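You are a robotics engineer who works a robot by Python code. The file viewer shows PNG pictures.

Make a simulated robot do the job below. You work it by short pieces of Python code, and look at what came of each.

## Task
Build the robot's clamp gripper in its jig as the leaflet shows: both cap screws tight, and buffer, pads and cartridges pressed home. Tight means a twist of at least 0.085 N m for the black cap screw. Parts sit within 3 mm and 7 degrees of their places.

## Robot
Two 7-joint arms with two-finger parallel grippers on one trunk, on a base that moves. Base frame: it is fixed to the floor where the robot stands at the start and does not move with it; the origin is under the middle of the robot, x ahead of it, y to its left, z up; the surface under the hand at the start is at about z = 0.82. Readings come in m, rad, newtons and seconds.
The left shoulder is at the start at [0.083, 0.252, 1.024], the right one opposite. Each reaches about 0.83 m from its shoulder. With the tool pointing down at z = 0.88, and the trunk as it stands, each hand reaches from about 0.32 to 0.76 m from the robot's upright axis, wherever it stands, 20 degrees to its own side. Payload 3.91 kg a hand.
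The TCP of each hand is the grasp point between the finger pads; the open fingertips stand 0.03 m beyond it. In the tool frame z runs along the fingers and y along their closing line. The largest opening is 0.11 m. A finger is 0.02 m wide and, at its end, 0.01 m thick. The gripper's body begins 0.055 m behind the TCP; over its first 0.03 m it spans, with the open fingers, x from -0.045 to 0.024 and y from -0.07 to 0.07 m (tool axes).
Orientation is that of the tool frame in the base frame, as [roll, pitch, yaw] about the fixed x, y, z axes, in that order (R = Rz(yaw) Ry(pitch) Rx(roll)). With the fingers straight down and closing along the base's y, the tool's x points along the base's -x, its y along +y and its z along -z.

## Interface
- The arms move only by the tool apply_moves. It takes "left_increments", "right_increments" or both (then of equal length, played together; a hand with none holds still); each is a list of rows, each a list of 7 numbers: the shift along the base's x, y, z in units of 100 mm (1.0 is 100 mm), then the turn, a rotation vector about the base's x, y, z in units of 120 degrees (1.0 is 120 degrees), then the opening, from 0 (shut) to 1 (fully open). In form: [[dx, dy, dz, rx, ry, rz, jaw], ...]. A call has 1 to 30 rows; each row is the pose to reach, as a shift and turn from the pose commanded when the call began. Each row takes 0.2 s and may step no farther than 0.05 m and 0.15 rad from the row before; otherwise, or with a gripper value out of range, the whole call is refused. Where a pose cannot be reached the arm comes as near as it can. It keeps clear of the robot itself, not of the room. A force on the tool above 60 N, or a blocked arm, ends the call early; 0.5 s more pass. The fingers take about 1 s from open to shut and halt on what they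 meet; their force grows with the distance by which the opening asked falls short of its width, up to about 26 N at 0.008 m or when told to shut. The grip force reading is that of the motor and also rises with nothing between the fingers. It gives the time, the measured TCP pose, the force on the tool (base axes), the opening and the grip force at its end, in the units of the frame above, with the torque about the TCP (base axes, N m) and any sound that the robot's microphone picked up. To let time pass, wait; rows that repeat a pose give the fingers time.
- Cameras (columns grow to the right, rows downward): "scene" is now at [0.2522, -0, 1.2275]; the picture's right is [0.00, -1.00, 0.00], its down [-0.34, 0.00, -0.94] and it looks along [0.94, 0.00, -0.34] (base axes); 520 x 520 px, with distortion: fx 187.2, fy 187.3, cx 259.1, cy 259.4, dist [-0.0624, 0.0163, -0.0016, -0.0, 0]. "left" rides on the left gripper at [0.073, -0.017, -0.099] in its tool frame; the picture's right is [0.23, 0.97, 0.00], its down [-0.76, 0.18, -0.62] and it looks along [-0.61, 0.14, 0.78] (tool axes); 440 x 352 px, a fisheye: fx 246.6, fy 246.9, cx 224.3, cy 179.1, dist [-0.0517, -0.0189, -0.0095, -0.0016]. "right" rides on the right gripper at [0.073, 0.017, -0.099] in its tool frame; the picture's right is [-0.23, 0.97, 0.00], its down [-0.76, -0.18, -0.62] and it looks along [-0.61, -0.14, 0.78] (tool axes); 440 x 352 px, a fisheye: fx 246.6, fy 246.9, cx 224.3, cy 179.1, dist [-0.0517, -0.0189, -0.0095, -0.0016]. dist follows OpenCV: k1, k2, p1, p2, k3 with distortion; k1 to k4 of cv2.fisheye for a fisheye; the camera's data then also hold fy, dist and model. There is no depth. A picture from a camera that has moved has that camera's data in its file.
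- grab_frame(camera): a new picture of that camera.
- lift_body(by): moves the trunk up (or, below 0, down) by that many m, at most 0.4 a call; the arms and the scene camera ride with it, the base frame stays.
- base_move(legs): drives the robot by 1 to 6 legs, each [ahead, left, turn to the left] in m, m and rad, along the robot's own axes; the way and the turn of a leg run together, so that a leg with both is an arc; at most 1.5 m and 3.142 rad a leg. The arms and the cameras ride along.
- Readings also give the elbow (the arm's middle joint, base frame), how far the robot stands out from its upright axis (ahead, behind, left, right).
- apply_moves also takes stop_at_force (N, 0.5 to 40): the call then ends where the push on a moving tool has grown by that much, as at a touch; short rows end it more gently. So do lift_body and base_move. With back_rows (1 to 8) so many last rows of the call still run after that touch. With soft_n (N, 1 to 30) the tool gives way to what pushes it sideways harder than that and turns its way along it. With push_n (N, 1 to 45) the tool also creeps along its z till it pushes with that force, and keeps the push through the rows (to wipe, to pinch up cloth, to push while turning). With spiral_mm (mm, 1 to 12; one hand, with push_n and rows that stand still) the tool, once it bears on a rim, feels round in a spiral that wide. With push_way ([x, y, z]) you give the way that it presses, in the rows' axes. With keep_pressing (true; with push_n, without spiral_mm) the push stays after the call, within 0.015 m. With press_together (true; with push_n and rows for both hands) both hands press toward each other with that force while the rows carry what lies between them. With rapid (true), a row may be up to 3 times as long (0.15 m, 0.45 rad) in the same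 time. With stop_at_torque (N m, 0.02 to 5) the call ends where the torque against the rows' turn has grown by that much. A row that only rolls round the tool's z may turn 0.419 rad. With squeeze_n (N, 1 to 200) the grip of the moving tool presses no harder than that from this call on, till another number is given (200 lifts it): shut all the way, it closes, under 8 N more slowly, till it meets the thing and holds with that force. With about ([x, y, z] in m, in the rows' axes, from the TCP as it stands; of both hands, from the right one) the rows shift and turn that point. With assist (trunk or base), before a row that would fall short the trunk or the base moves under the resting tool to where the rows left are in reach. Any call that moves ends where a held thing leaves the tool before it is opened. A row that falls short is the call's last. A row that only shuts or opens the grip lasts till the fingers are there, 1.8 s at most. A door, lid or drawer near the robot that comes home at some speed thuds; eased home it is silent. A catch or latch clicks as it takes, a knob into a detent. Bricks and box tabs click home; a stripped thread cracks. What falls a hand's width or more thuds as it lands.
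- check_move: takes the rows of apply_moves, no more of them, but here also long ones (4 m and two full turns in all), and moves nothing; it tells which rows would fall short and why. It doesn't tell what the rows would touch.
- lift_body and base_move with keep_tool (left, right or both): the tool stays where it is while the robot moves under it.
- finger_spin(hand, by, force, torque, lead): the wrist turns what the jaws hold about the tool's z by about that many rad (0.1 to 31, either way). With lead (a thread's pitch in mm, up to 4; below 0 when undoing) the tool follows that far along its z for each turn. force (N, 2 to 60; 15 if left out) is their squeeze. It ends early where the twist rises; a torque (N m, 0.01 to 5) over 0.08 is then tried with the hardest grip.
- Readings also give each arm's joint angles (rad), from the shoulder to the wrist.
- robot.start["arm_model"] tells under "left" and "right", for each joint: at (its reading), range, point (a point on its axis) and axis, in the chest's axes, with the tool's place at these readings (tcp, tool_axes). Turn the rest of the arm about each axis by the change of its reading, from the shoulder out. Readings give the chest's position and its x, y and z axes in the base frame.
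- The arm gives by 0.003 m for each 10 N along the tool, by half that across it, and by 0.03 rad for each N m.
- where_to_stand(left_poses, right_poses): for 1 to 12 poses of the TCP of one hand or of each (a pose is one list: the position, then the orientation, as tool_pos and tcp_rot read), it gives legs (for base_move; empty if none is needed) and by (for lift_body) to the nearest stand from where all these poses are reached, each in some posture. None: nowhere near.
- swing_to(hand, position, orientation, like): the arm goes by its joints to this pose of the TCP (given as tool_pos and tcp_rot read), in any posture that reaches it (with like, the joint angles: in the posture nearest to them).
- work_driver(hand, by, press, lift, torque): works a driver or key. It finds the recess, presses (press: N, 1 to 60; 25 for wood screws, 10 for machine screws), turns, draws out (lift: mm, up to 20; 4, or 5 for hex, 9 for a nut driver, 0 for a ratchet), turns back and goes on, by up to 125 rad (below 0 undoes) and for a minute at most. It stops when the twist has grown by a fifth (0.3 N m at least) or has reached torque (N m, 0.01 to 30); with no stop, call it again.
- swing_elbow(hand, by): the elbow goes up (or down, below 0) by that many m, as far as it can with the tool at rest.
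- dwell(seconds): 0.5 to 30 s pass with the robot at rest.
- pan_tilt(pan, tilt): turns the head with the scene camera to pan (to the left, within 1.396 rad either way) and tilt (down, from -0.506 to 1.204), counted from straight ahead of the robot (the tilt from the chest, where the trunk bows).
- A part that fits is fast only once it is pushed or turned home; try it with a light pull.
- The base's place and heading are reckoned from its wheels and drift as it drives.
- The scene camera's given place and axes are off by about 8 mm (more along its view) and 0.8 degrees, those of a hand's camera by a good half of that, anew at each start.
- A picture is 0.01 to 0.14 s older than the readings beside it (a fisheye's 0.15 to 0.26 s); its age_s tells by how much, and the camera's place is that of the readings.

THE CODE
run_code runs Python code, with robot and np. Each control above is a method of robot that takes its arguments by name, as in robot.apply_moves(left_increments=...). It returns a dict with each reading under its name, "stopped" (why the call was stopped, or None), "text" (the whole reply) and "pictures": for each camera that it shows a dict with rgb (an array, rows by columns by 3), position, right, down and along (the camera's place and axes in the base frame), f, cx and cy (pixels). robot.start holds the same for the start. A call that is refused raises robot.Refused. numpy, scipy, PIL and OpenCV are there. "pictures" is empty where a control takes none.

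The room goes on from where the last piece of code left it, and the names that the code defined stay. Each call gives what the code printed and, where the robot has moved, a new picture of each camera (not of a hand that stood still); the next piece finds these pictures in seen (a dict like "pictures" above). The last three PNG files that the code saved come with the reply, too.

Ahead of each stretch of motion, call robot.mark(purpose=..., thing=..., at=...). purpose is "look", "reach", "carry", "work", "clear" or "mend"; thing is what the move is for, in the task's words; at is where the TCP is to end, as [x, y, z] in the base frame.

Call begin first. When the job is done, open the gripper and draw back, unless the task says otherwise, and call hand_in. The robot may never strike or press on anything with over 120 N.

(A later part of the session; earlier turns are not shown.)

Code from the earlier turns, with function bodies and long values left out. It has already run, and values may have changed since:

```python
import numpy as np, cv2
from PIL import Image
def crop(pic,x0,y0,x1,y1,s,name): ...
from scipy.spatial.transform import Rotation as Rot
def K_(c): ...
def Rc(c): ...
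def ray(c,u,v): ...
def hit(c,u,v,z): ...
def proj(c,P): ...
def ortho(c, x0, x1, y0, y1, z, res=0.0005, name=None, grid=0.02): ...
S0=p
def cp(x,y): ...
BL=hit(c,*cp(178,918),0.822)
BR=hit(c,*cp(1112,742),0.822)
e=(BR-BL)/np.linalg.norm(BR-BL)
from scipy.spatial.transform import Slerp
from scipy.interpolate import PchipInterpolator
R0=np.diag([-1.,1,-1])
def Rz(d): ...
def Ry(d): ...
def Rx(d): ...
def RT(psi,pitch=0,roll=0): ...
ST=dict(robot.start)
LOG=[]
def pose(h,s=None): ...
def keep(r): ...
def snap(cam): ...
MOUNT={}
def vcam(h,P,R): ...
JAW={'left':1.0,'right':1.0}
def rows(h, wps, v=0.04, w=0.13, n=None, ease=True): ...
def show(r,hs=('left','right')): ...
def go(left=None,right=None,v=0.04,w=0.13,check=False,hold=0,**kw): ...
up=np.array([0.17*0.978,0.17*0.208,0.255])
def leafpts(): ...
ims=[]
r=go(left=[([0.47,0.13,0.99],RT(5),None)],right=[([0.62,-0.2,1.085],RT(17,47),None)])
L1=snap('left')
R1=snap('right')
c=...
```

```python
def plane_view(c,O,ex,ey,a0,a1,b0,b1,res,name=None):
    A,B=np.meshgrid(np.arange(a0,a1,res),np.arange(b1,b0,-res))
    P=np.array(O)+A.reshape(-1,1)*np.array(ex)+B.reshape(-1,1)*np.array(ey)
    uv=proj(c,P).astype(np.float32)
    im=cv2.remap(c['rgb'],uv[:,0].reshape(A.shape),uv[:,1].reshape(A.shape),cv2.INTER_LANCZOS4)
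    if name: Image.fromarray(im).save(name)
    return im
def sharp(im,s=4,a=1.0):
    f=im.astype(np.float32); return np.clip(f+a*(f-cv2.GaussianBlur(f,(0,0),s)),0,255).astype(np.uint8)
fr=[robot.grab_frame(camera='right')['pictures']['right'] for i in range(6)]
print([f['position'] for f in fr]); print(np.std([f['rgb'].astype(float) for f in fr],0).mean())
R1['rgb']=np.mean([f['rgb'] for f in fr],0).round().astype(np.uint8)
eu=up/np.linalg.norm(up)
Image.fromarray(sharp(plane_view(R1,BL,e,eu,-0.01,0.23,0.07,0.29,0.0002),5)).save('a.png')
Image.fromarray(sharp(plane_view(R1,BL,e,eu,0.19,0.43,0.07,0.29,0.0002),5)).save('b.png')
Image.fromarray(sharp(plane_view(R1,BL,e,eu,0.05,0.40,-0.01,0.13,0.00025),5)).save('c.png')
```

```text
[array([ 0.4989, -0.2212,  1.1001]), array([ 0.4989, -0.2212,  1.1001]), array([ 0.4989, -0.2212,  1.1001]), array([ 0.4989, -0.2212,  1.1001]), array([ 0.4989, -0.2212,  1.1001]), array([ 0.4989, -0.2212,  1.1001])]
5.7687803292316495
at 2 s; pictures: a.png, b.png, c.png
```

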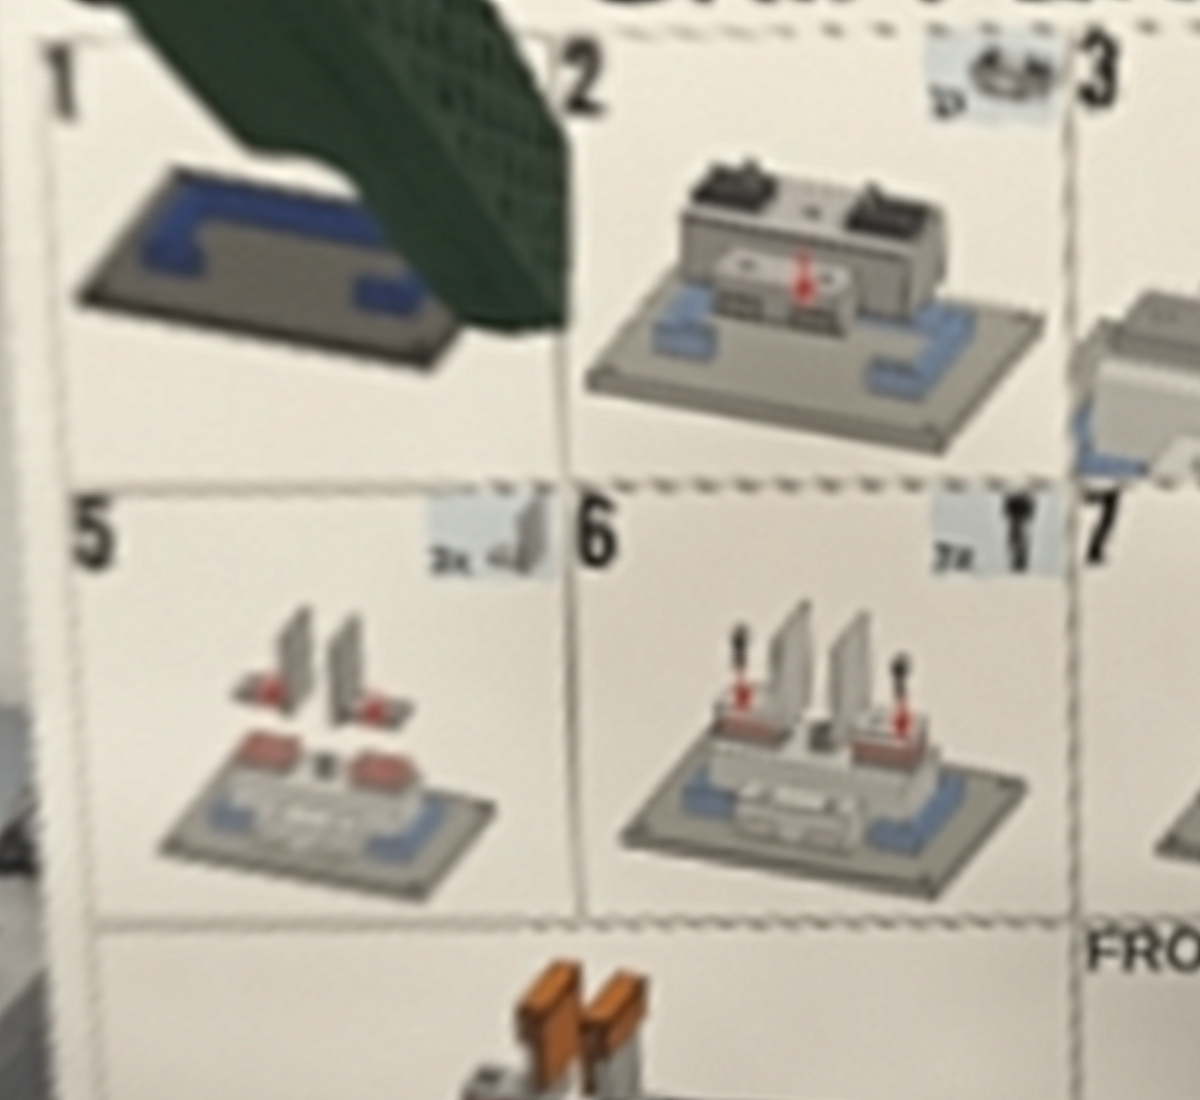

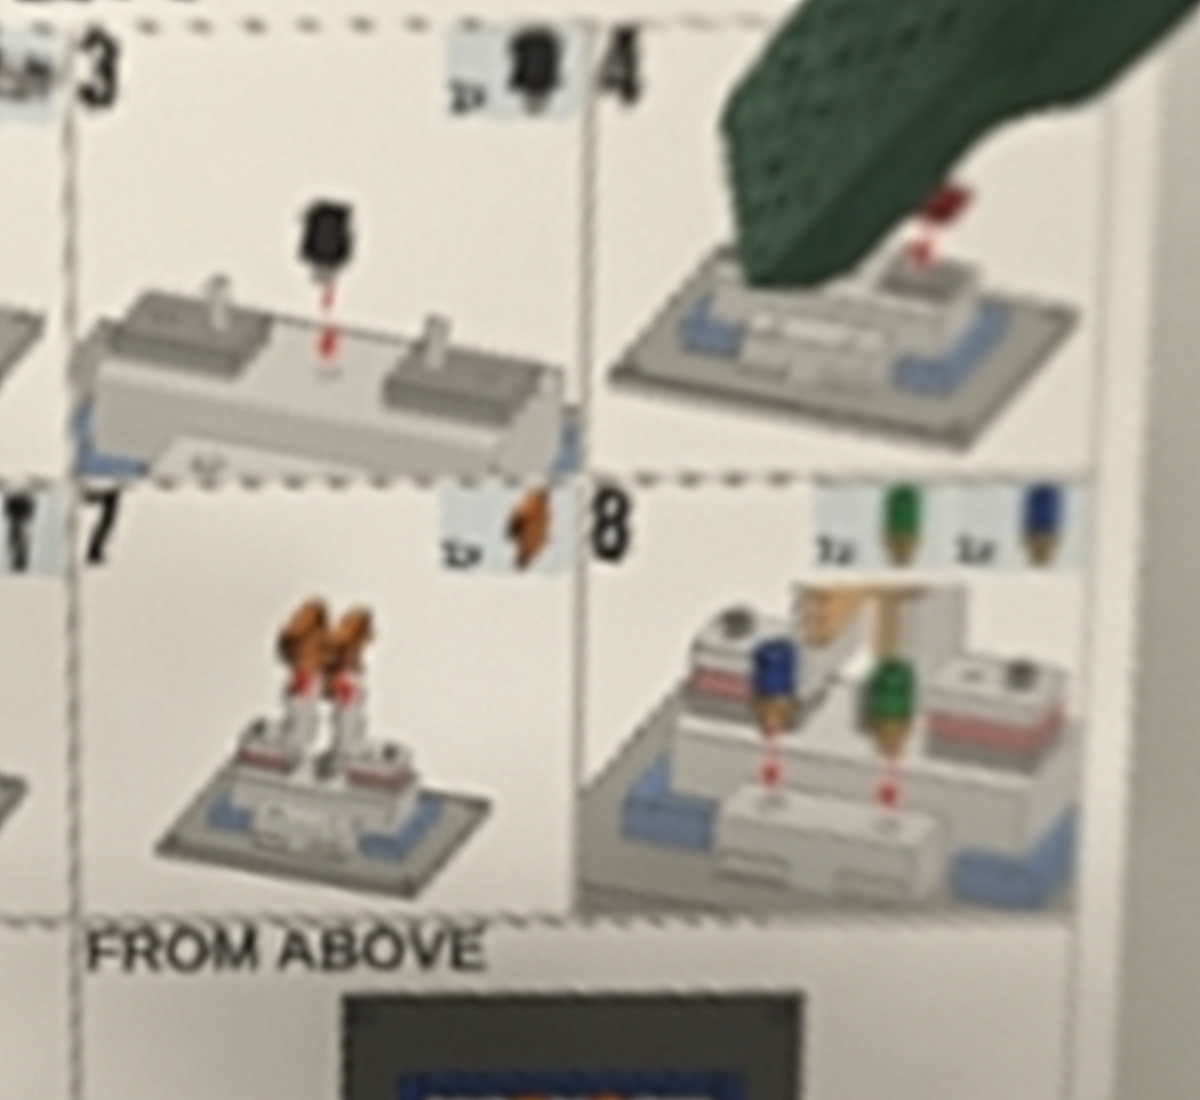

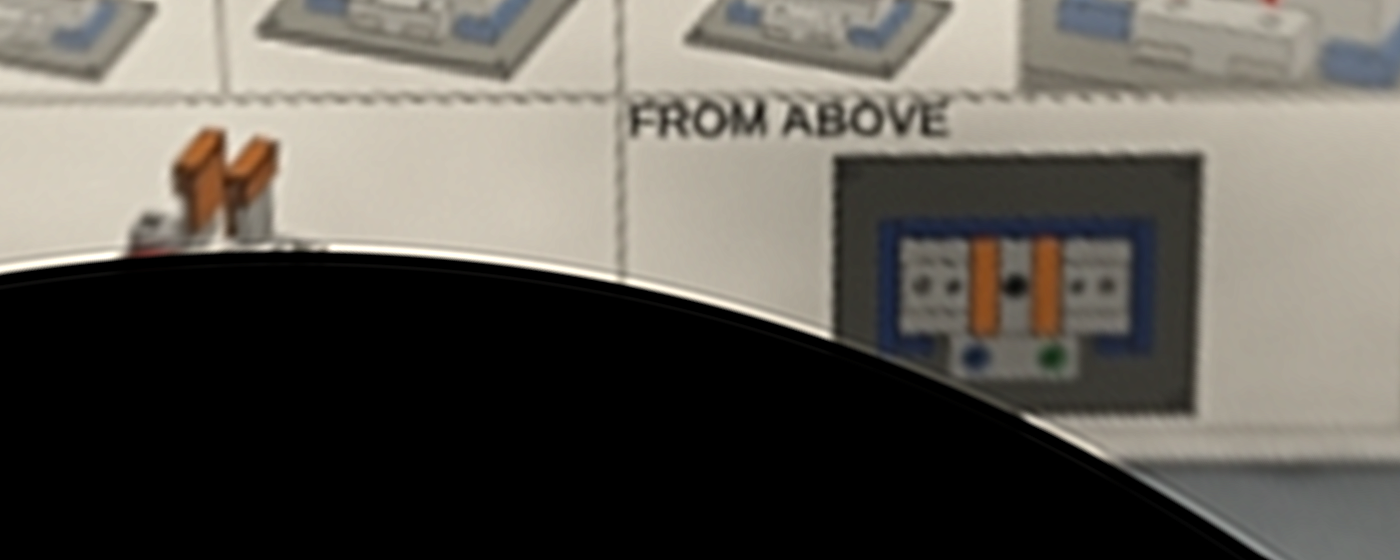

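```python
def mount(sgn):
    a=np.arctan2(0.2269,0.9739); r=np.array([np.cos(a),-sgn*np.sin(a),0]); b=np.arctan2(0.6233,0.782)
    al=-r*np.sin(b)+np.array([0,0,np.cos(b)]); ri=np.array([sgn*np.sin(a),np.cos(a),0]); return 0.075*r+[0,0,-0.099],np.stack([ri,np.cross(al,ri),al],1)
MOUNT={'left':mount(1),'right':mount(-1)}
def toolof(c):
    m,M=MOUNT[c['cam']]; R=Rot.from_matrix(Rc(c)@M.T).as_matrix(); return c['position']-R@m,R
for c in LOG:
    if c['cam']!='scene':
        c['rp']=c['tp']; c['tp'],c['tR']=toolof(c); print(c['cam'],c['tp'].round(4),c['rp'],Rot.from_matrix(c['tR']@R0.T).as_euler('ZYX',degrees=True).round(2))
def snap(cam,n=6):
    fr=[robot.grab_frame(camera=cam)['pictures'][cam] for i in range(n)]
    c=dict(fr[-1]); c['cam']=cam; c['rgb']=np.mean([f['rgb'] for f in fr],0).round().astype(np.uint8)
    if cam!='scene':
        c['tp'],c['tR']=toolof(c); c['w']=ST[cam+'_gripper_width']; c['rp']=np.array(ST[cam+'_tool_pos']); c['q']=ST[cam+'_joint angles']
    c['id']=len(LOG); LOG.append(c); return c
_PC={}
def pose(h,s=None):
    if _PC.get(h,(None,))[0]!=ST['time']:
        c=dict(robot.grab_frame(camera=h)['pictures'][h]); c['cam']=h; _PC[h]=(ST['time'],toolof(c))
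    P,R=_PC[h][1]; return P.copy(),R.copy()
L1=snap('left'); C1=snap('scene')
c=S0['scene']
def hp(x,y): return (170+x/12-0.5,295+y/12-0.5)
for z in (0.85,0.86,0.87): print(z,hit(c,*hp(601,364),z),hit(c,*hp(596,468),z+0.006),hit(c,*hp(598,520),z+0.006),hit(c,*hp(598,203),z+0.006))
robot.mark(purpose='reach',thing='housing',at=[0.64,0.135,0.97])
r=go(left=[([0.64,0.135,0.97],RT(8),None)])
L2=snap('left'); C2=snap('scene'); R2=snap('right')
ortho(L2,0.6,0.8,0.0,0.26,0.855,0.00022,'a.png',0.02)
```

```text
left [0.3941 0.1738 1.0842] [0.3948 0.1749 1.0816] [0.01 0.08 0.03]
right [ 0.3346 -0.1456  1.0861] [ 0.3352 -0.1469  1.0855] [-0.    0.    0.03]
left [0.4692 0.1286 0.993 ] [0.4697 0.1293 0.9928] [5.04 0.12 0.07]
right [ 0.6208 -0.2025  1.0857] [ 0.6203 -0.201   1.0859] [ 17.01 -46.81  -0.46]
0.85 [0.70969224 0.11938952 0.85      ] [0.66590426 0.11158351 0.856     ] [0.64923547 0.10787256 0.856     ] [0.76900765 0.13128988 0.856     ]
0.86 [0.69757324 0.11622689 0.86      ] [0.65476821 0.10857992 0.866     ] [0.63854811 0.10496886 0.866     ] [0.75509627 0.12775583 0.866     ]
0.87 [0.68545424 0.11306425 0.87      ] [0.64363216 0.10557632 0.876     ] [0.62786075 0.10206515 0.876     ] [0.74118489 0.12422178 0.876     ]
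t 3.8 stopped: None
left [0.6423 0.1349 0.9678] psi,pitch,roll [ 7.85  0.13 -0.14] F [0.2, -0.2, -0.1] T [-0.02, -0.02, -0.02] w 0.1099 grip 0.0 q [2.382, 0.298, -1.524, 1.04, -1.45, 1.765, -2.248]
  > left joints allow a turn about the tool's z of: [0.698, -5.236]
at 4 s; pictures: scene, left, a.png
```

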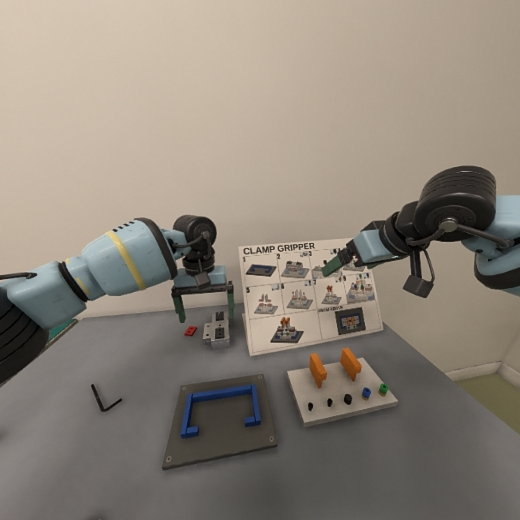

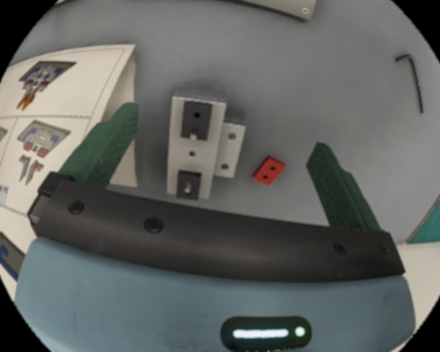

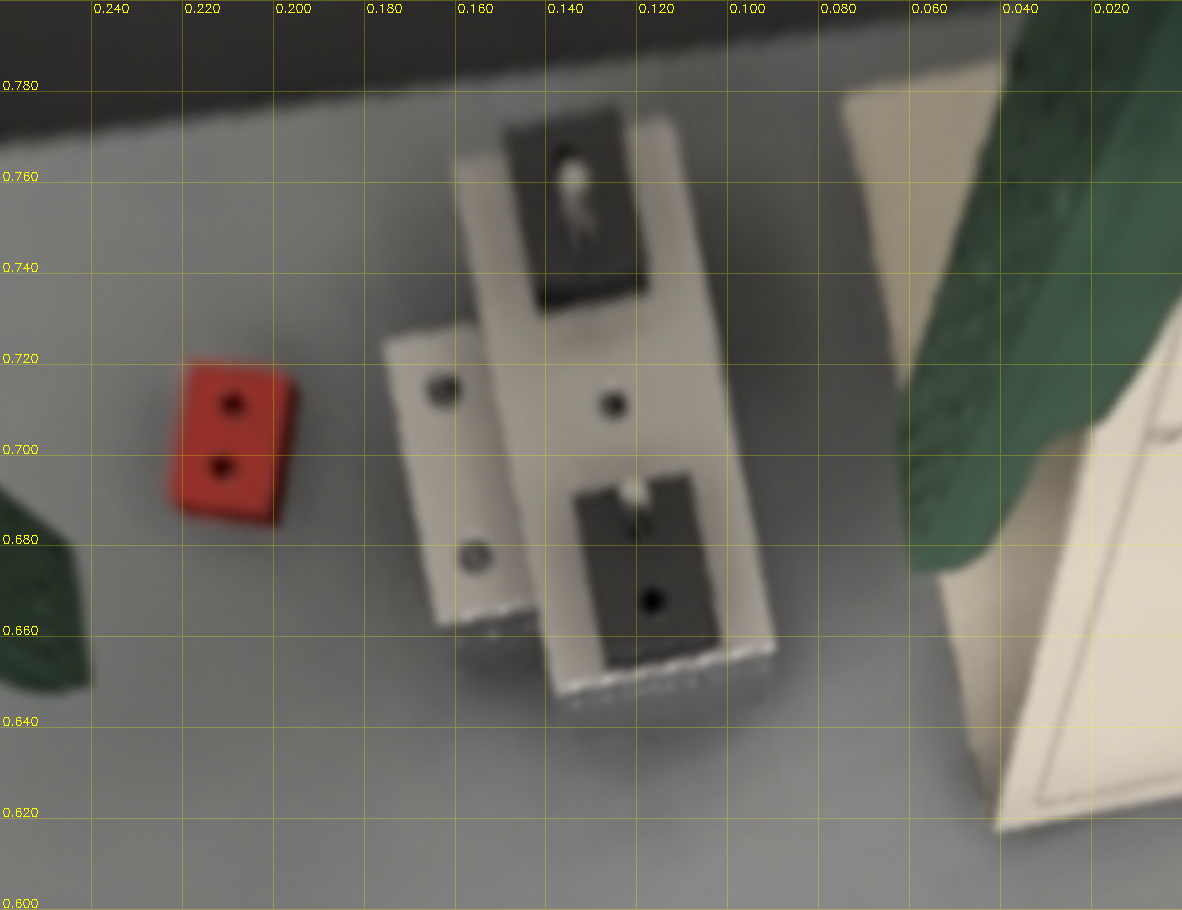

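```python
from scipy.optimize import least_squares
CAL={k:np.zeros(6) for k in('left','right','scene')}
DP={}
def cc(c,cal=None,dp=None):
    cal=CAL[c['cam']] if cal is None else cal
    d=dict(c); R=Rot.from_matrix(Rc(c)).as_matrix()
    if dp is None: dp=DP.get(c['id'],np.zeros(6))
    R=Rot.from_rotvec(dp[3:]).as_matrix()@R
    d['position']=c['position']+R@cal[:3]+dp[:3]; R=R@Rot.from_rotvec(cal[3:]).as_matrix(); d['right'],d['down'],d['along']=R.T; return d
OBS={}; PTS={}
def patch(c,P,half,res):
    n=int(round(half/res)); o=np.arange(n,-n-1,-1)*res
    X,Y=np.meshgrid(P[0]+o,P[1]+o,indexing='ij')
    uv=proj(c,np.stack([X.ravel(),Y.ravel(),np.full(X.size,P[2])],1)).astype(np.float32)
    return cv2.remap(c['rgb'].astype(np.float32),uv[:,0].reshape(X.shape),uv[:,1].reshape(X.shape),cv2.INTER_LANCZOS4),X,Y
TILES=[]
def find(c,name,P=None,rad=0.003,sign=-1,search=0.006,store=True):
    P=np.array(PTS[name] if P is None else P,float); d=cc(c); res=0.0001
    im,X,Y=patch(d,P,search+rad*3,res); g=im.mean(2)
    s=rad/res*0.6; resp=sign*(cv2.GaussianBlur(g,(0,0),s)-cv2.GaussianBlur(g,(0,0),s*1.25))
    resp[np.hypot(X-P[0],Y-P[1])>search]=-1e9
    i,j=np.unravel_index(resp.argmax(),resp.shape); Q=np.array([X[i,j],Y[i,j],P[2]])
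    if store: OBS[(c['id'],name)]=proj(d,Q)[0]; PTS.setdefault(name,Q)
    k=150/im.shape[0]; t=cv2.resize(np.clip(im*1.3,0,255).astype(np.uint8),(150,150)); cv2.drawMarker(t,(int(j*k),int(i*k)),(0,255,255),0,7,1); cv2.putText(t,'%d %s'%(c['id'],name),(2,12),0,0.45,(255,255,0),1); TILES.append(t)
    return Q
def tiles(name='t.png',w=8):
    while len(TILES)%w: TILES.append(np.zeros((150,150,3),np.uint8))
    Image.fromarray(np.vstack([np.hstack(TILES[i:i+w]) for i in range(0,len(TILES),w)])).save(name); TILES.clear()
C0,L0,Rr0=LOG[0],LOG[1],LOG[2]
print([(c['id'],c['cam']) for c in LOG],L1['id'],L2['id'],C2['id'],R2['id'])
ortho(L1,0.38,0.58,-0.05,0.21,0.828,0.00022,'a.png',0.02)
ortho(C2,0.38,0.58,-0.05,0.21,0.828,0.00022,'b.png',0.02)
crop(R2,340,0,420,60,12,'c.png')
```

```text
[(0, 'scene'), (1, 'left'), (2, 'right'), (3, 'left'), (4, 'right'), (5, 'scene'), (6, 'left'), (7, 'scene'), (8, 'left'), (9, 'scene'), (10, 'right')] 6 8 9 10
at 4 s; pictures: a.png, b.png, c.png
```

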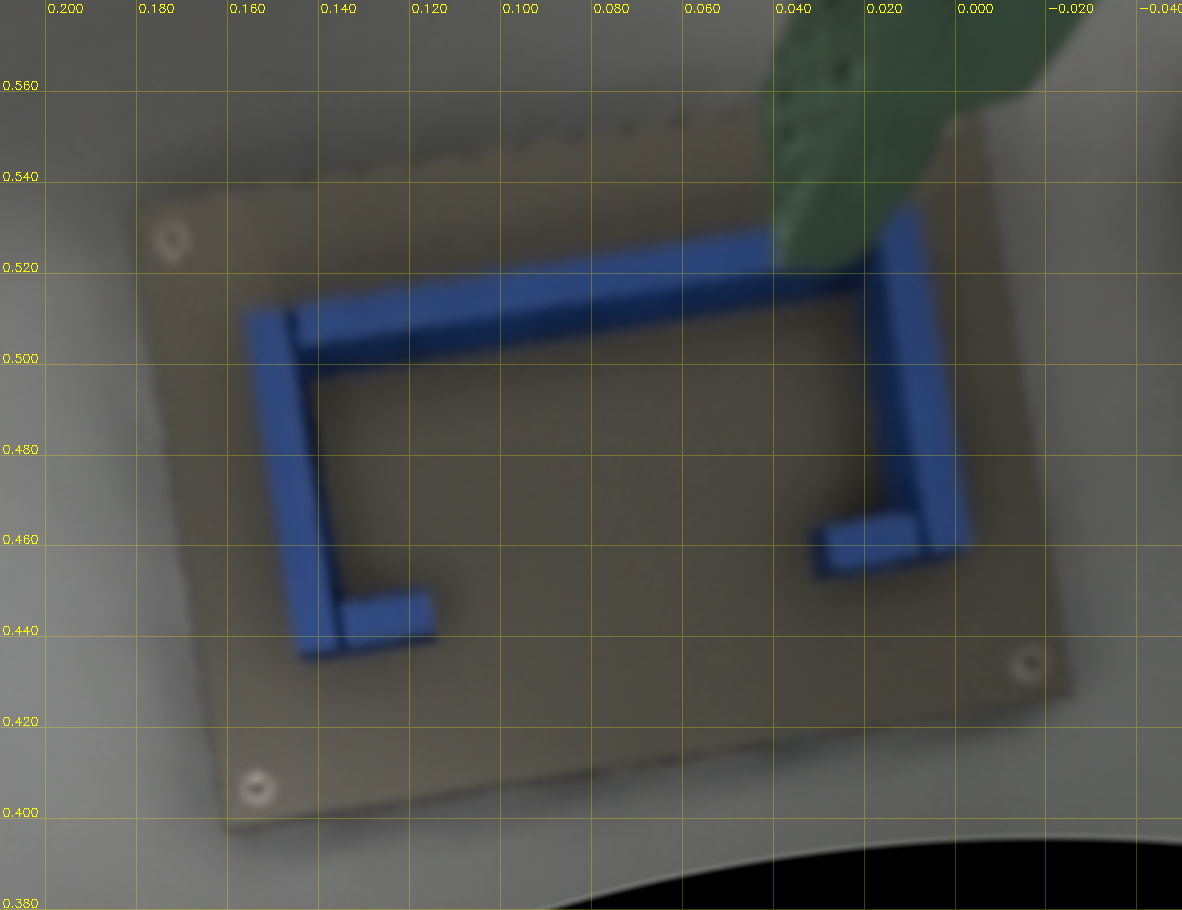

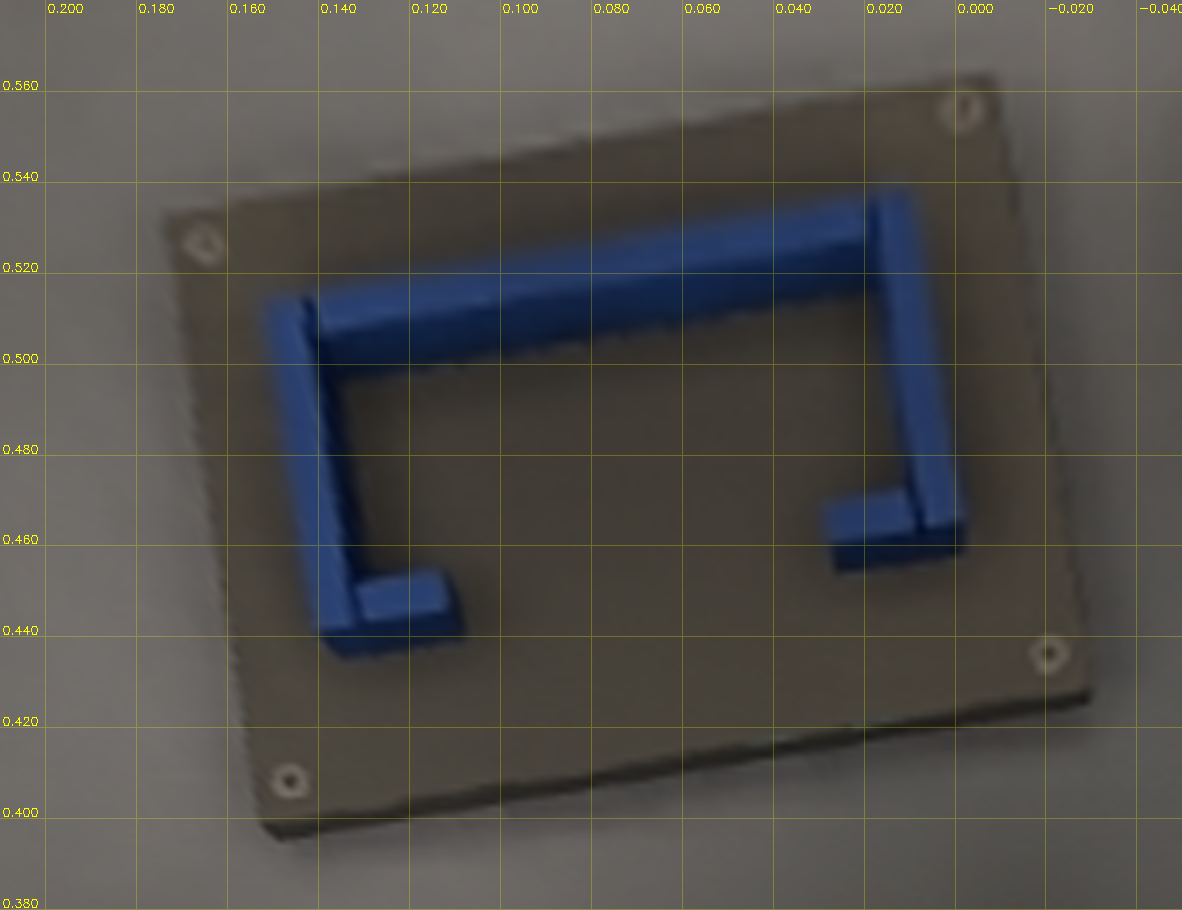

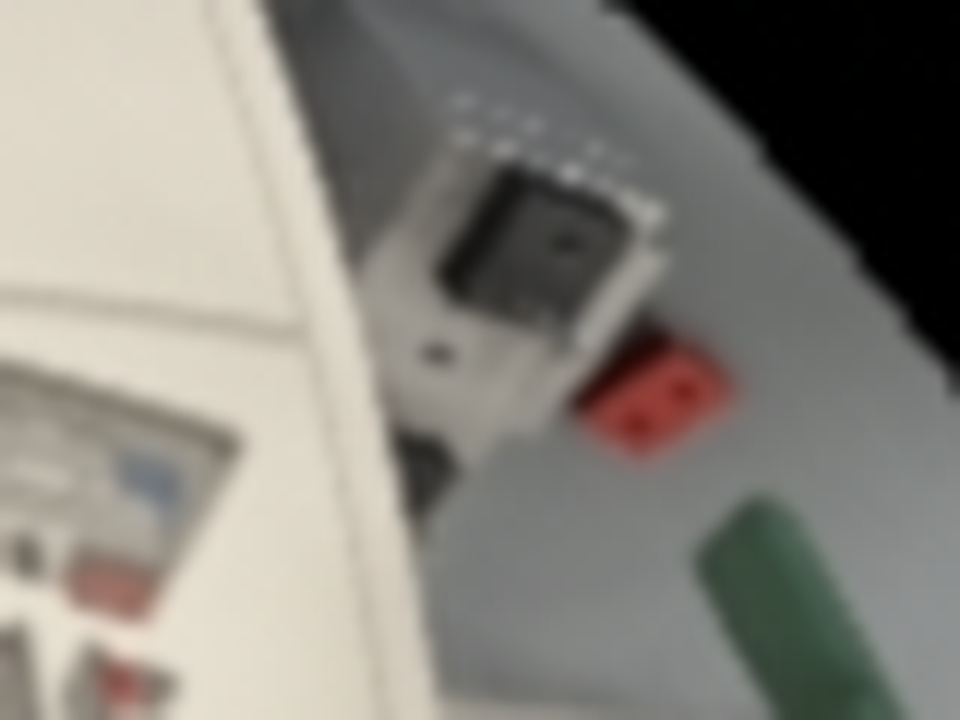

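```python
PTS.update(jFL=np.array([0.4065,0.152,0.828]),jFR=np.array([0.435,-0.018,0.828]),jBL=np.array([0.527,0.17,0.828]),jBR=np.array([0.556,0.0,0.828]))
for c,ns in ((L0,'jFL jFR jBL'),(L1,'jFL jFR jBL'),(L2,'jBL'),(C2,'jFL jFR jBL jBR'),(Rr0,'jFL jBL jBR')):
    for n in ns.split(): find(c,n,rad=0.005,sign=1,search=0.012)
def man(c,name,uv,z=None):
    OBS[(c['id'],name)]=np.array(uv,float)
    if name not in PTS: PTS[name]=hit(cc(c),*uv,z)
def viaz(c,x,y,z0,z): return hit(cc(c),*proj(c,[x,y,z0])[0],z)
find(L2,'hC',viaz(L2,0.711,0.125,0.855,0.86),search=0.004)
find(L2,'hS1',viaz(L2,0.668,0.1165,0.855,0.868),search=0.004)
find(L2,'hP1',viaz(L2,0.678,0.1555,0.855,0.845),search=0.004,rad=0.004)
find(L2,'hP2',viaz(L2,0.714,0.1625,0.855,0.845),search=0.004,rad=0.004)
find(L2,'sB1',viaz(L2,0.6975,0.2115,0.855,0.828),search=0.004)
find(L2,'sB2',viaz(L2,0.711,0.209,0.855,0.828),search=0.004)
for n,q in dict(hC=(601,364),hS1=(596,468),hP1=(449,479),hP2=(458,374),sB1=(231,441),sB2=(263,401)).items():
    find(C2,n,hit(C2,*hp(*q),PTS[n][2]),search=0.003,rad=0.004)
for n,q in dict(hC=(436,352),hS1=(566,242),sB1=(685,392),sB2=(637,424)).items():
    find(R2,n,hit(R2,340+q[0]/12-.5,q[1]/12-.5,PTS[n][2]),search=0.003,rad=0.004)
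def lp(x,y): return (240+x/6-.5,y/6-.5)
for n,q in dict(fA1=(211,197),fA2=(199,257),sA1=(772,419),sA2=(814,435),fB1=(913,801),fB2=(938,767)).items():
    find(L0,n,hit(L0,*lp(*q),0.833),search=0.003)
    if n[:2]!='fB': find(L1,n,search=0.007)
find(Rr0,'fA1',viaz(Rr0,0.333,0.237,0.82,0.833),search=0.005);find(Rr0,'fA2',viaz(Rr0,0.349,0.238,0.82,0.833),search=0.005)
tiles()
EXTRA=[]
def BA(sp=0.0004,sr=0.001,verbose=True):
    ids=sorted({i for i,n in OBS}); cnt={}
    for i,n in OBS: cnt[n]=cnt.get(n,0)+1
    ns=[n for n in PTS if cnt.get(n,0)>=2]; cams=list(CAL)
    x0=np.concatenate([CAL[k] for k in cams]+[DP.get(i,np.zeros(6)) for i in ids]+[PTS[n] for n in ns])
    by={i:[n for (j,n) in OBS if j==i and n in ns] for i in ids}
    def un(x):
        return {k:x[6*a:6*a+6] for a,k in enumerate(cams)},{i:x[18+6*a:24+6*a] for a,i in enumerate(ids)},{n:x[18+6*len(ids)+3*a:][:3] for a,n in enumerate(ns)}
    def f(x,det=False):
        ca,dp,pt=un(x); r=[]; D={}
        for i in ids:
            if by[i]:
                c=LOG[i]; e=proj(cc(c,ca[c['cam']],dp[i]),[pt[n] for n in by[i]])-np.array([OBS[(i,n)] for n in by[i]]); r.append(e.ravel()/0.25); D[i]=dict(zip(by[i],np.linalg.norm(e,axis=1).round(2).tolist()))
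            r.append(dp[i]/([sp]*3+[sr]*3))
        for k in cams: r.append(ca[k]/(np.array([0.003,0.003,0.004,0.006,0.006,0.006])*(1.8 if k=='scene' else 1)))
        for g in EXTRA: r.append(np.atleast_1d(g(ca,pt)))
        return D if det else np.concatenate(r)
    s=least_squares(f,x0,x_scale=0.001,loss='soft_l1',f_scale=2)
    ca,dp,pt=un(s.x); CAL.update(ca); DP.update(dp); PTS.update(pt)
    sd=np.sqrt(np.diag(np.linalg.pinv(s.jac.T@s.jac))); sc,_,spt=un(sd)
    for k in cams: print(k,(CAL[k]*1000).round(1),'+-',(sc[k]*1000).round(1))
    if verbose:
        for n in ns:
            if verbose is True or n.startswith(verbose): print(n,PTS[n].round(4),(spt[n]*1000).round(1))
        for i,d in list(f(s.x,True).items())[(0 if verbose is True else -6):]: print(i,LOG[i]['cam'],(DP[i]*1000).round(1),d)
    print('cost',s.cost)
BA()
```

```text
left [-0.6  0.7  4.8 -3.   4.  -4.8] +- [2.3 1.9 2.  4.5 3.7 3.8]
right [-1.5 -1.9  0.7 -6.7  6.7 -6.8] +- [2.5 2.5 2.1 4.9 4.9 4.3]
scene [-7.1 -4.5 -5.5  3.3  5.7  5.6] +- [3.6 3.1 2.2 6.2 4.5 5.8]
jFL [0.4085 0.1552 0.8279] [2.3 2.4 2.6]
jFR [ 0.4371 -0.0143  0.8231] [2.5 2.5 3.2]
jBL [0.5245 0.173  0.8349] [2.2 2.3 2.3]
jBR [0.5503 0.0054 0.838 ] [4.2 2.5 4.7]
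hC [0.7153 0.1262 0.8522] [1.9 2.4 2.8]
hS1 [0.669  0.1174 0.8593] [1.9 2.4 2.6]
hP1 [0.6885 0.1598 0.8385] [2.2 2.5 3.3]
hP2 [0.728  0.1673 0.8376] [2.6 2.6 4. ]
sB1 [0.7186 0.227  0.8228] [2.  2.7 3.4]
sB2 [0.7339 0.2238 0.8237] [2.1 2.7 3.4]
fA1 [0.3289 0.2302 0.8247] [2.3 2.5 2.5]
fA2 [0.3447 0.2313 0.8249] [2.3 2.5 2.5]
sA1 [0.3224 0.3986 0.8254] [2.4 3.2 3.3]
sA2 [0.3198 0.4141 0.8257] [2.4 3.4 3.4]
1 left [ 0.4 -0.4 -0.4 -0.6 -0.6 -0.2] {'jFL': 0.47, 'jFR': 0.62, 'jBL': 0.44, 'fA1': 0.09, 'fA2': 0.08, 'sA1': 0.05, 'sA2': 0.13}
2 right [-0.  -0.  -0.  -0.  -0.2  0.2] {'jFL': 0.19, 'jBL': 0.57, 'jBR': 0.11, 'fA1': 0.11, 'fA2': 0.14}
6 left [-1.1  0.9  0.9  1.3  1.3  0.2] {'jFL': 0.29, 'jFR': 0.43, 'jBL': 0.26, 'fA1': 0.1, 'fA2': 0.12, 'sA1': 0.05, 'sA2': 0.12}
8 left [ 0.4 -0.3 -0.3 -0.5 -0.7  0.2] {'jBL': 0.42, 'hC': 0.02, 'hS1': 0.1, 'hP1': 0.01, 'hP2': 0.03, 'sB1': 0.06, 'sB2': 0.09}
9 scene [-0.   0.   0.   0.  -0.  -0.1] {'jFL': 0.13, 'jFR': 0.07, 'jBL': 0.93, 'jBR': 0.12, 'hC': 0.02, 'hS1': 0.25, 'hP1': 0.03, 'hP2': 0.08, 'sB1': 0.17, 'sB2': 0.04}
10 right [ 0. -0.  0. -0. -0.  0.] {'hC': 0.04, 'hS1': 0.11, 'sB1': 0.09, 'sB2': 0.24}
cost 35.853631252623664
at 4 s; pictures: t.png
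```

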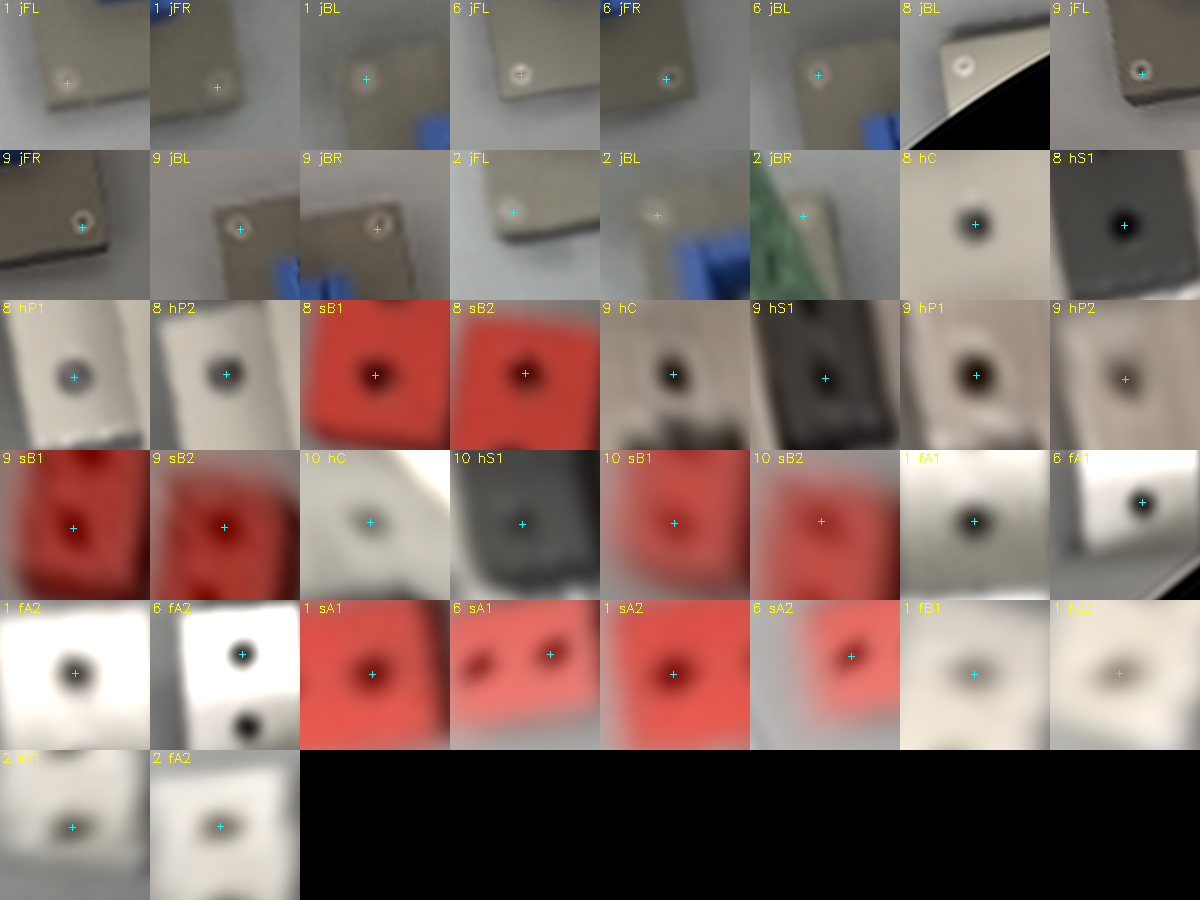

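```python
def find(c,name,P=None,rad=0.003,sign=-1,search=0.004,store=True):
    P=np.array(PTS[name] if P is None else P,float); d=cc(c); res=0.0001
    im,X,Y=patch(d,P,search+rad*3,res); g=im.mean(2)
    if name[0]=='j':
        o=np.arange(-60,61)*0.1; rr=np.hypot(*np.meshgrid(o,o)); k=np.exp(-(rr-2.9)**2/2/0.9**2); m=rr<5.8; k=(k-k[m].mean())*m
        resp=cv2.filter2D(g,-1,k.astype(np.float32))
    else:
        s=rad/res*0.6; resp=sign*(cv2.GaussianBlur(g,(0,0),s)-cv2.GaussianBlur(g,(0,0),s*1.25))
    resp[np.hypot(X-P[0],Y-P[1])>search]=-1e9
    i,j=np.unravel_index(resp.argmax(),resp.shape); Q=np.array([X[i,j],Y[i,j],P[2]])
    if store: OBS[(c['id'],name)]=proj(d,Q)[0]; PTS.setdefault(name,Q)
    k=150/im.shape[0]; t=cv2.resize(np.clip((im-im.min())*255/(np.ptp(im)+1),0,255).astype(np.uint8),(150,150)); cv2.drawMarker(t,(int(j*k),int(i*k)),(0,255,255),0,7,1); cv2.putText(t,'%d %s'%(c['id'],name),(2,12),0,0.45,(255,255,0),1); TILES.append(t)
    return Q
for c,ns in ((L0,'jFL jFR jBL'),(L1,'jFL jFR jBL'),(C2,'jFL jFR jBL jBR'),(Rr0,'jFL jBL')):
    for n in ns.split(): find(c,n,hit(cc(c),*OBS[(c['id'],n)],0.825))
del OBS[(2,'jBR')]
find(L2,'jBL',viaz(L2,0.530,0.174,0.828,0.825))
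EXTRA.append(lambda ca,p:np.concatenate([[(p[n][2]-p['jFL'][2])/0.0002 for n in('jFR','jBL','jBR')],(p['jFL']+p['jBR']-p['jFR']-p['jBL'])/0.0002,[(p['jFL']-p['jFR'])@(p['jFL']-p['jBL'])/0.17/0.0002],[(p[a][2]-p[b][2])/0.0002 for a,b in(('sA1','sA2'),('sB1','sB2'),('sA1','sB1'),('fA1','fA2'),('hP1','hP2'))]]))
tiles(); BA()
def overlay(c,pts,box,s,name,lines=None):
    x0,y0,x1,y1=box; im=np.array(Image.fromarray(c['rgb'][y0:y1,x0:x1]).resize((int((x1-x0)*s),int((y1-y0)*s)),Image.LANCZOS))
    d=cc(c); T=lambda P:((proj(d,P)+0.5-[x0,y0])*s-0.5)
    if len(pts):
        for u,v in T(pts):
            if abs(u)<1e4: cv2.drawMarker(im,(int(u),int(v)),(255,255,0),0,9,1)
    for L in lines or []:
        L=np.array(L); Q=np.vstack([np.linspace(L[i],L[i+1],6) for i in range(len(L)-1)]); cv2.polylines(im,[np.clip(T(Q),-1e4,1e4).round().astype(np.int32)],False,(0,255,255),1,cv2.LINE_AA)
    if name: Image.fromarray(im).save(name)
    return im
def tw(c,p): return c['tp']+np.array(p,float)@c['tR'].T
def fingl(c,w=None):
    w=w or c['w']; return [tw(c,[[0.01,s*w/2,-0.03],[0.01,s*w/2,0.03],[-0.01,s*w/2,0.03],[-0.01,s*w/2,-0.03]]) for s in(1,-1)]
overlay(L2,[],(60,85,380,230),4.5,'a.png',fingl(L2)); overlay(R2,[],(80,100,400,245),4.5,'b.png',fingl(R2));
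```

```text
Traceback (most recent call last):
  File "code10", line 20, in <module>
    tiles(); BA()
             ~~^^
  File "code9", line 43, in BA
    s=least_squares(f,x0,x_scale=0.001,loss='soft_l1',f_scale=2)
  File "code9", line 41, in f
    for g in EXTRA: r.append(np.atleast_1d(g(ca,pt)))
                                           ~^^^^^^^
  File "code10", line 19, in <lambda>
    EXTRA.append(lambda ca,p:np.concatenate([[(p[n][2]-p['jFL'][2])/0.0002 for n in('jFR','jBL','jBR')],(p['jFL']+p['jBR']-p['jFR']-p['jBL'])/0.0002,[(p['jFL']-p['jFR'])@(p['jFL']-p['jBL'])/0.17/0.0002],[(p[a][2]-p[b][2])/0.0002 for a,b in(('sA1','sA2'),('sB1','sB2'),('sA1','sB1'),('fA1','fA2'),('hP1','hP2'))]]))
                                               ~^^^
KeyError: 'jBR'
at 4 s; pictures: t.png
```

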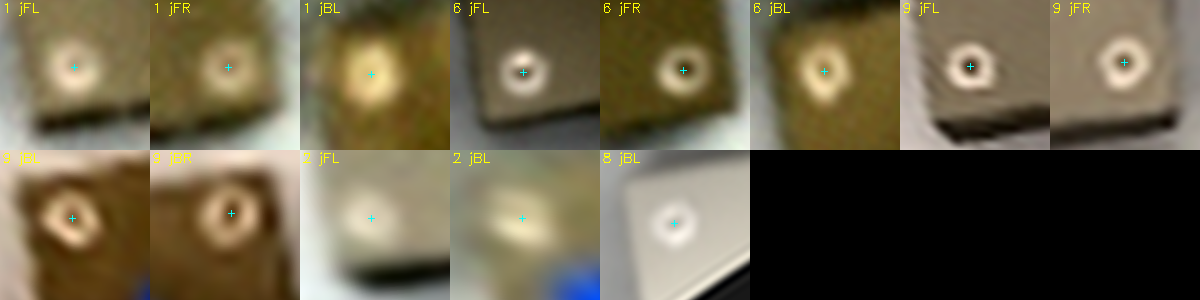

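```python
from scipy.sparse import lil_matrix
def BA(sp=0.0004,sr=0.001,verbose=True):
    ids=sorted({i for i,n in OBS}); cnt={}
    for i,n in OBS: cnt[n]=cnt.get(n,0)+1
    ns=[n for n in PTS if cnt.get(n,0)>=2 or n[0]=='j']; cams=list(CAL)
    x0=np.concatenate([CAL[k] for k in cams]+[DP.get(i,np.zeros(6)) for i in ids]+[PTS[n] for n in ns])
    by={i:[n for (j,n) in OBS if j==i and n in ns] for i in ids}; ob={i:np.array([OBS[(i,n)] for n in by[i]]) for i in ids}
    def un(x):
        return {k:x[6*a:6*a+6] for a,k in enumerate(cams)},{i:x[18+6*a:24+6*a] for a,i in enumerate(ids)},{n:x[18+6*len(ids)+3*a:][:3] for a,n in enumerate(ns)}
    cache={}
    def f(x,det=False):
        ca,dp,pt=un(x); r=[]; D={}
        for i in ids:
            if by[i]:
                c=LOG[i]; PP=np.array([pt[n] for n in by[i]]); key=(i,ca[c['cam']].tobytes(),dp[i].tobytes(),PP.tobytes())
                if key not in cache: cache[key]=proj(cc(c,ca[c['cam']],dp[i]),PP)-ob[i]
                e=cache[key]; r.append(e.ravel()/0.25)
                if det: D[i]=dict(zip(by[i],np.linalg.norm(e,axis=1).round(2).tolist()))
            r.append(dp[i]/([sp]*3+[sr]*3))
        for k in cams: r.append(ca[k]/(np.array([0.003,0.003,0.004,0.006,0.006,0.006])*(1.8 if k=='scene' else 1)))
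        for g in EXTRA: r.append(np.atleast_1d(g(ca,pt)))
        return D if det else np.concatenate(r)
    s=least_squares(f,x0,x_scale=0.001,loss='soft_l1',f_scale=2,max_nfev=25)
    ca,dp,pt=un(s.x); CAL.update(ca); DP.update(dp); PTS.update(pt)
    sd=np.sqrt(np.diag(np.linalg.pinv(s.jac.T@s.jac))); sc,_,spt=un(sd)
    for k in cams: print(k,(CAL[k]*1000).round(1),'+-',(sc[k]*1000).round(1))
    if verbose:
        for n in ns:
            if verbose is True or n.startswith(verbose): print(n,PTS[n].round(4),(spt[n]*1000).round(1))
        for i,d in list(f(s.x,True).items())[(0 if verbose is True else -6):]: print(i,LOG[i]['cam'],(DP[i]*1000).round(1),d)
    print('cost',s.cost)
BA()
def overlay(c,pts,box,s,name,lines=None):
    x0,y0,x1,y1=box; im=np.array(Image.fromarray(c['rgb'][y0:y1,x0:x1]).resize((int((x1-x0)*s),int((y1-y0)*s)),Image.LANCZOS))
    d=cc(c); T=lambda P:((proj(d,P)+0.5-[x0,y0])*s-0.5)
    if len(pts):
        for u,v in T(pts):
            if abs(u)<1e4: cv2.drawMarker(im,(int(u),int(v)),(255,255,0),0,9,1)
    for L in lines or []:
        L=np.array(L); Q=np.vstack([np.linspace(L[i],L[i+1],6) for i in range(len(L)-1)]); cv2.polylines(im,[np.clip(T(Q),-1e4,1e4).round().astype(np.int32)],False,(0,255,255),1,cv2.LINE_AA)
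    if name: Image.fromarray(im).save(name)
    return im
def tw(c,p): return c['tp']+np.array(p,float)@c['tR'].T
def fingl(c,w=None):
    w=w or c['w']; return [tw(c,[[0.01,s*w/2,-0.03],[0.01,s*w/2,0.03],[-0.01,s*w/2,0.03],[-0.01,s*w/2,-0.03]]) for s in(1,-1)]
overlay(L2,[],(60,85,380,230),4.5,'a.png',fingl(L2)); overlay(R2,[],(80,100,400,245),4.5,'b.png',fingl(R2));
```

```text
left [ 1.9  1.3  5.9 -7.   3.5 -2.6] +- [2.3 1.7 1.9 4.1 3.  3.4]
right [-3.1 -0.7 -1.1 -0.2 -1.2 -1.9] +- [2.6 2.3 2.1 4.1 4.3 4. ]
scene [-1.5 -1.8 -2.5  2.7 -6.3 14.3] +- [3.1 2.7 2.1 5.  3.8 4.8]
jFL [0.4122 0.1588 0.821 ] [1.8 2.3 2.1]
jFR [ 0.4403 -0.0133  0.821 ] [1.9 2.5 2.1]
jBL [0.5346 0.1787 0.821 ] [1.8 2.3 2.1]
jBR [0.5628 0.0065 0.821 ] [2.  2.4 2.1]
hC [0.7185 0.1297 0.848 ] [1.8 2.4 2.3]
hS1 [0.6709 0.1207 0.8558] [1.7 2.4 2.2]
hP1 [0.6914 0.1641 0.8339] [1.9 2.4 2.9]
hP2 [0.7312 0.1715 0.8339] [2.2 2.4 2.9]
sB1 [0.722  0.2324 0.8187] [1.8 2.4 2.5]
sB2 [0.7382 0.2296 0.8187] [1.9 2.5 2.5]
fA1 [0.3305 0.2356 0.8177] [1.8 2.3 2.2]
fA2 [0.3467 0.2367 0.8177] [1.8 2.3 2.2]
sA1 [0.3242 0.4074 0.8187] [1.9 2.6 2.5]
sA2 [0.3215 0.4236 0.8187] [1.9 2.7 2.5]
1 left [ 0.1 -0.1 -0.  -0.2 -0.2  0.4] {'jFL': 0.11, 'jFR': 0.06, 'jBL': 0.1, 'fA1': 0.06, 'fA2': 0.05, 'sA1': 0.02, 'sA2': 0.09}
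2 right [-0.  -0.  -0.  -0.1  0.   0. ] {'jFL': 0.18, 'jBL': 0.19, 'fA1': 0.04, 'fA2': 0.06}
6 left [-0.   0.3  0.2  0.6  0.  -0.3] {'jFL': 0.1, 'jFR': 0.15, 'jBL': 0.17, 'fA1': 0.06, 'fA2': 0.06, 'sA1': 0.02, 'sA2': 0.1}
8 left [-0.  -0.2 -0.2 -0.3  0.   0. ] {'jBL': 0.11, 'hC': 0.06, 'hS1': 0.06, 'hP1': 0.06, 'hP2': 0.05, 'sB1': 0.01, 'sB2': 0.1}
9 scene [-0.   0.   0.   0.1 -0.   0. ] {'jFL': 0.05, 'jFR': 0.12, 'jBL': 0.12, 'jBR': 0.32, 'hC': 0.1, 'hS1': 0.12, 'hP1': 0.17, 'hP2': 0.16, 'sB1': 0.1, 'sB2': 0.09}
10 right [0.  0.  0.  0.  0.  0.1] {'hC': 0.07, 'hS1': 0.07, 'sB1': 0.13, 'sB2': 0.25}
cost 9.466001176085884
at 4 s; pictures: a.png, b.png
```

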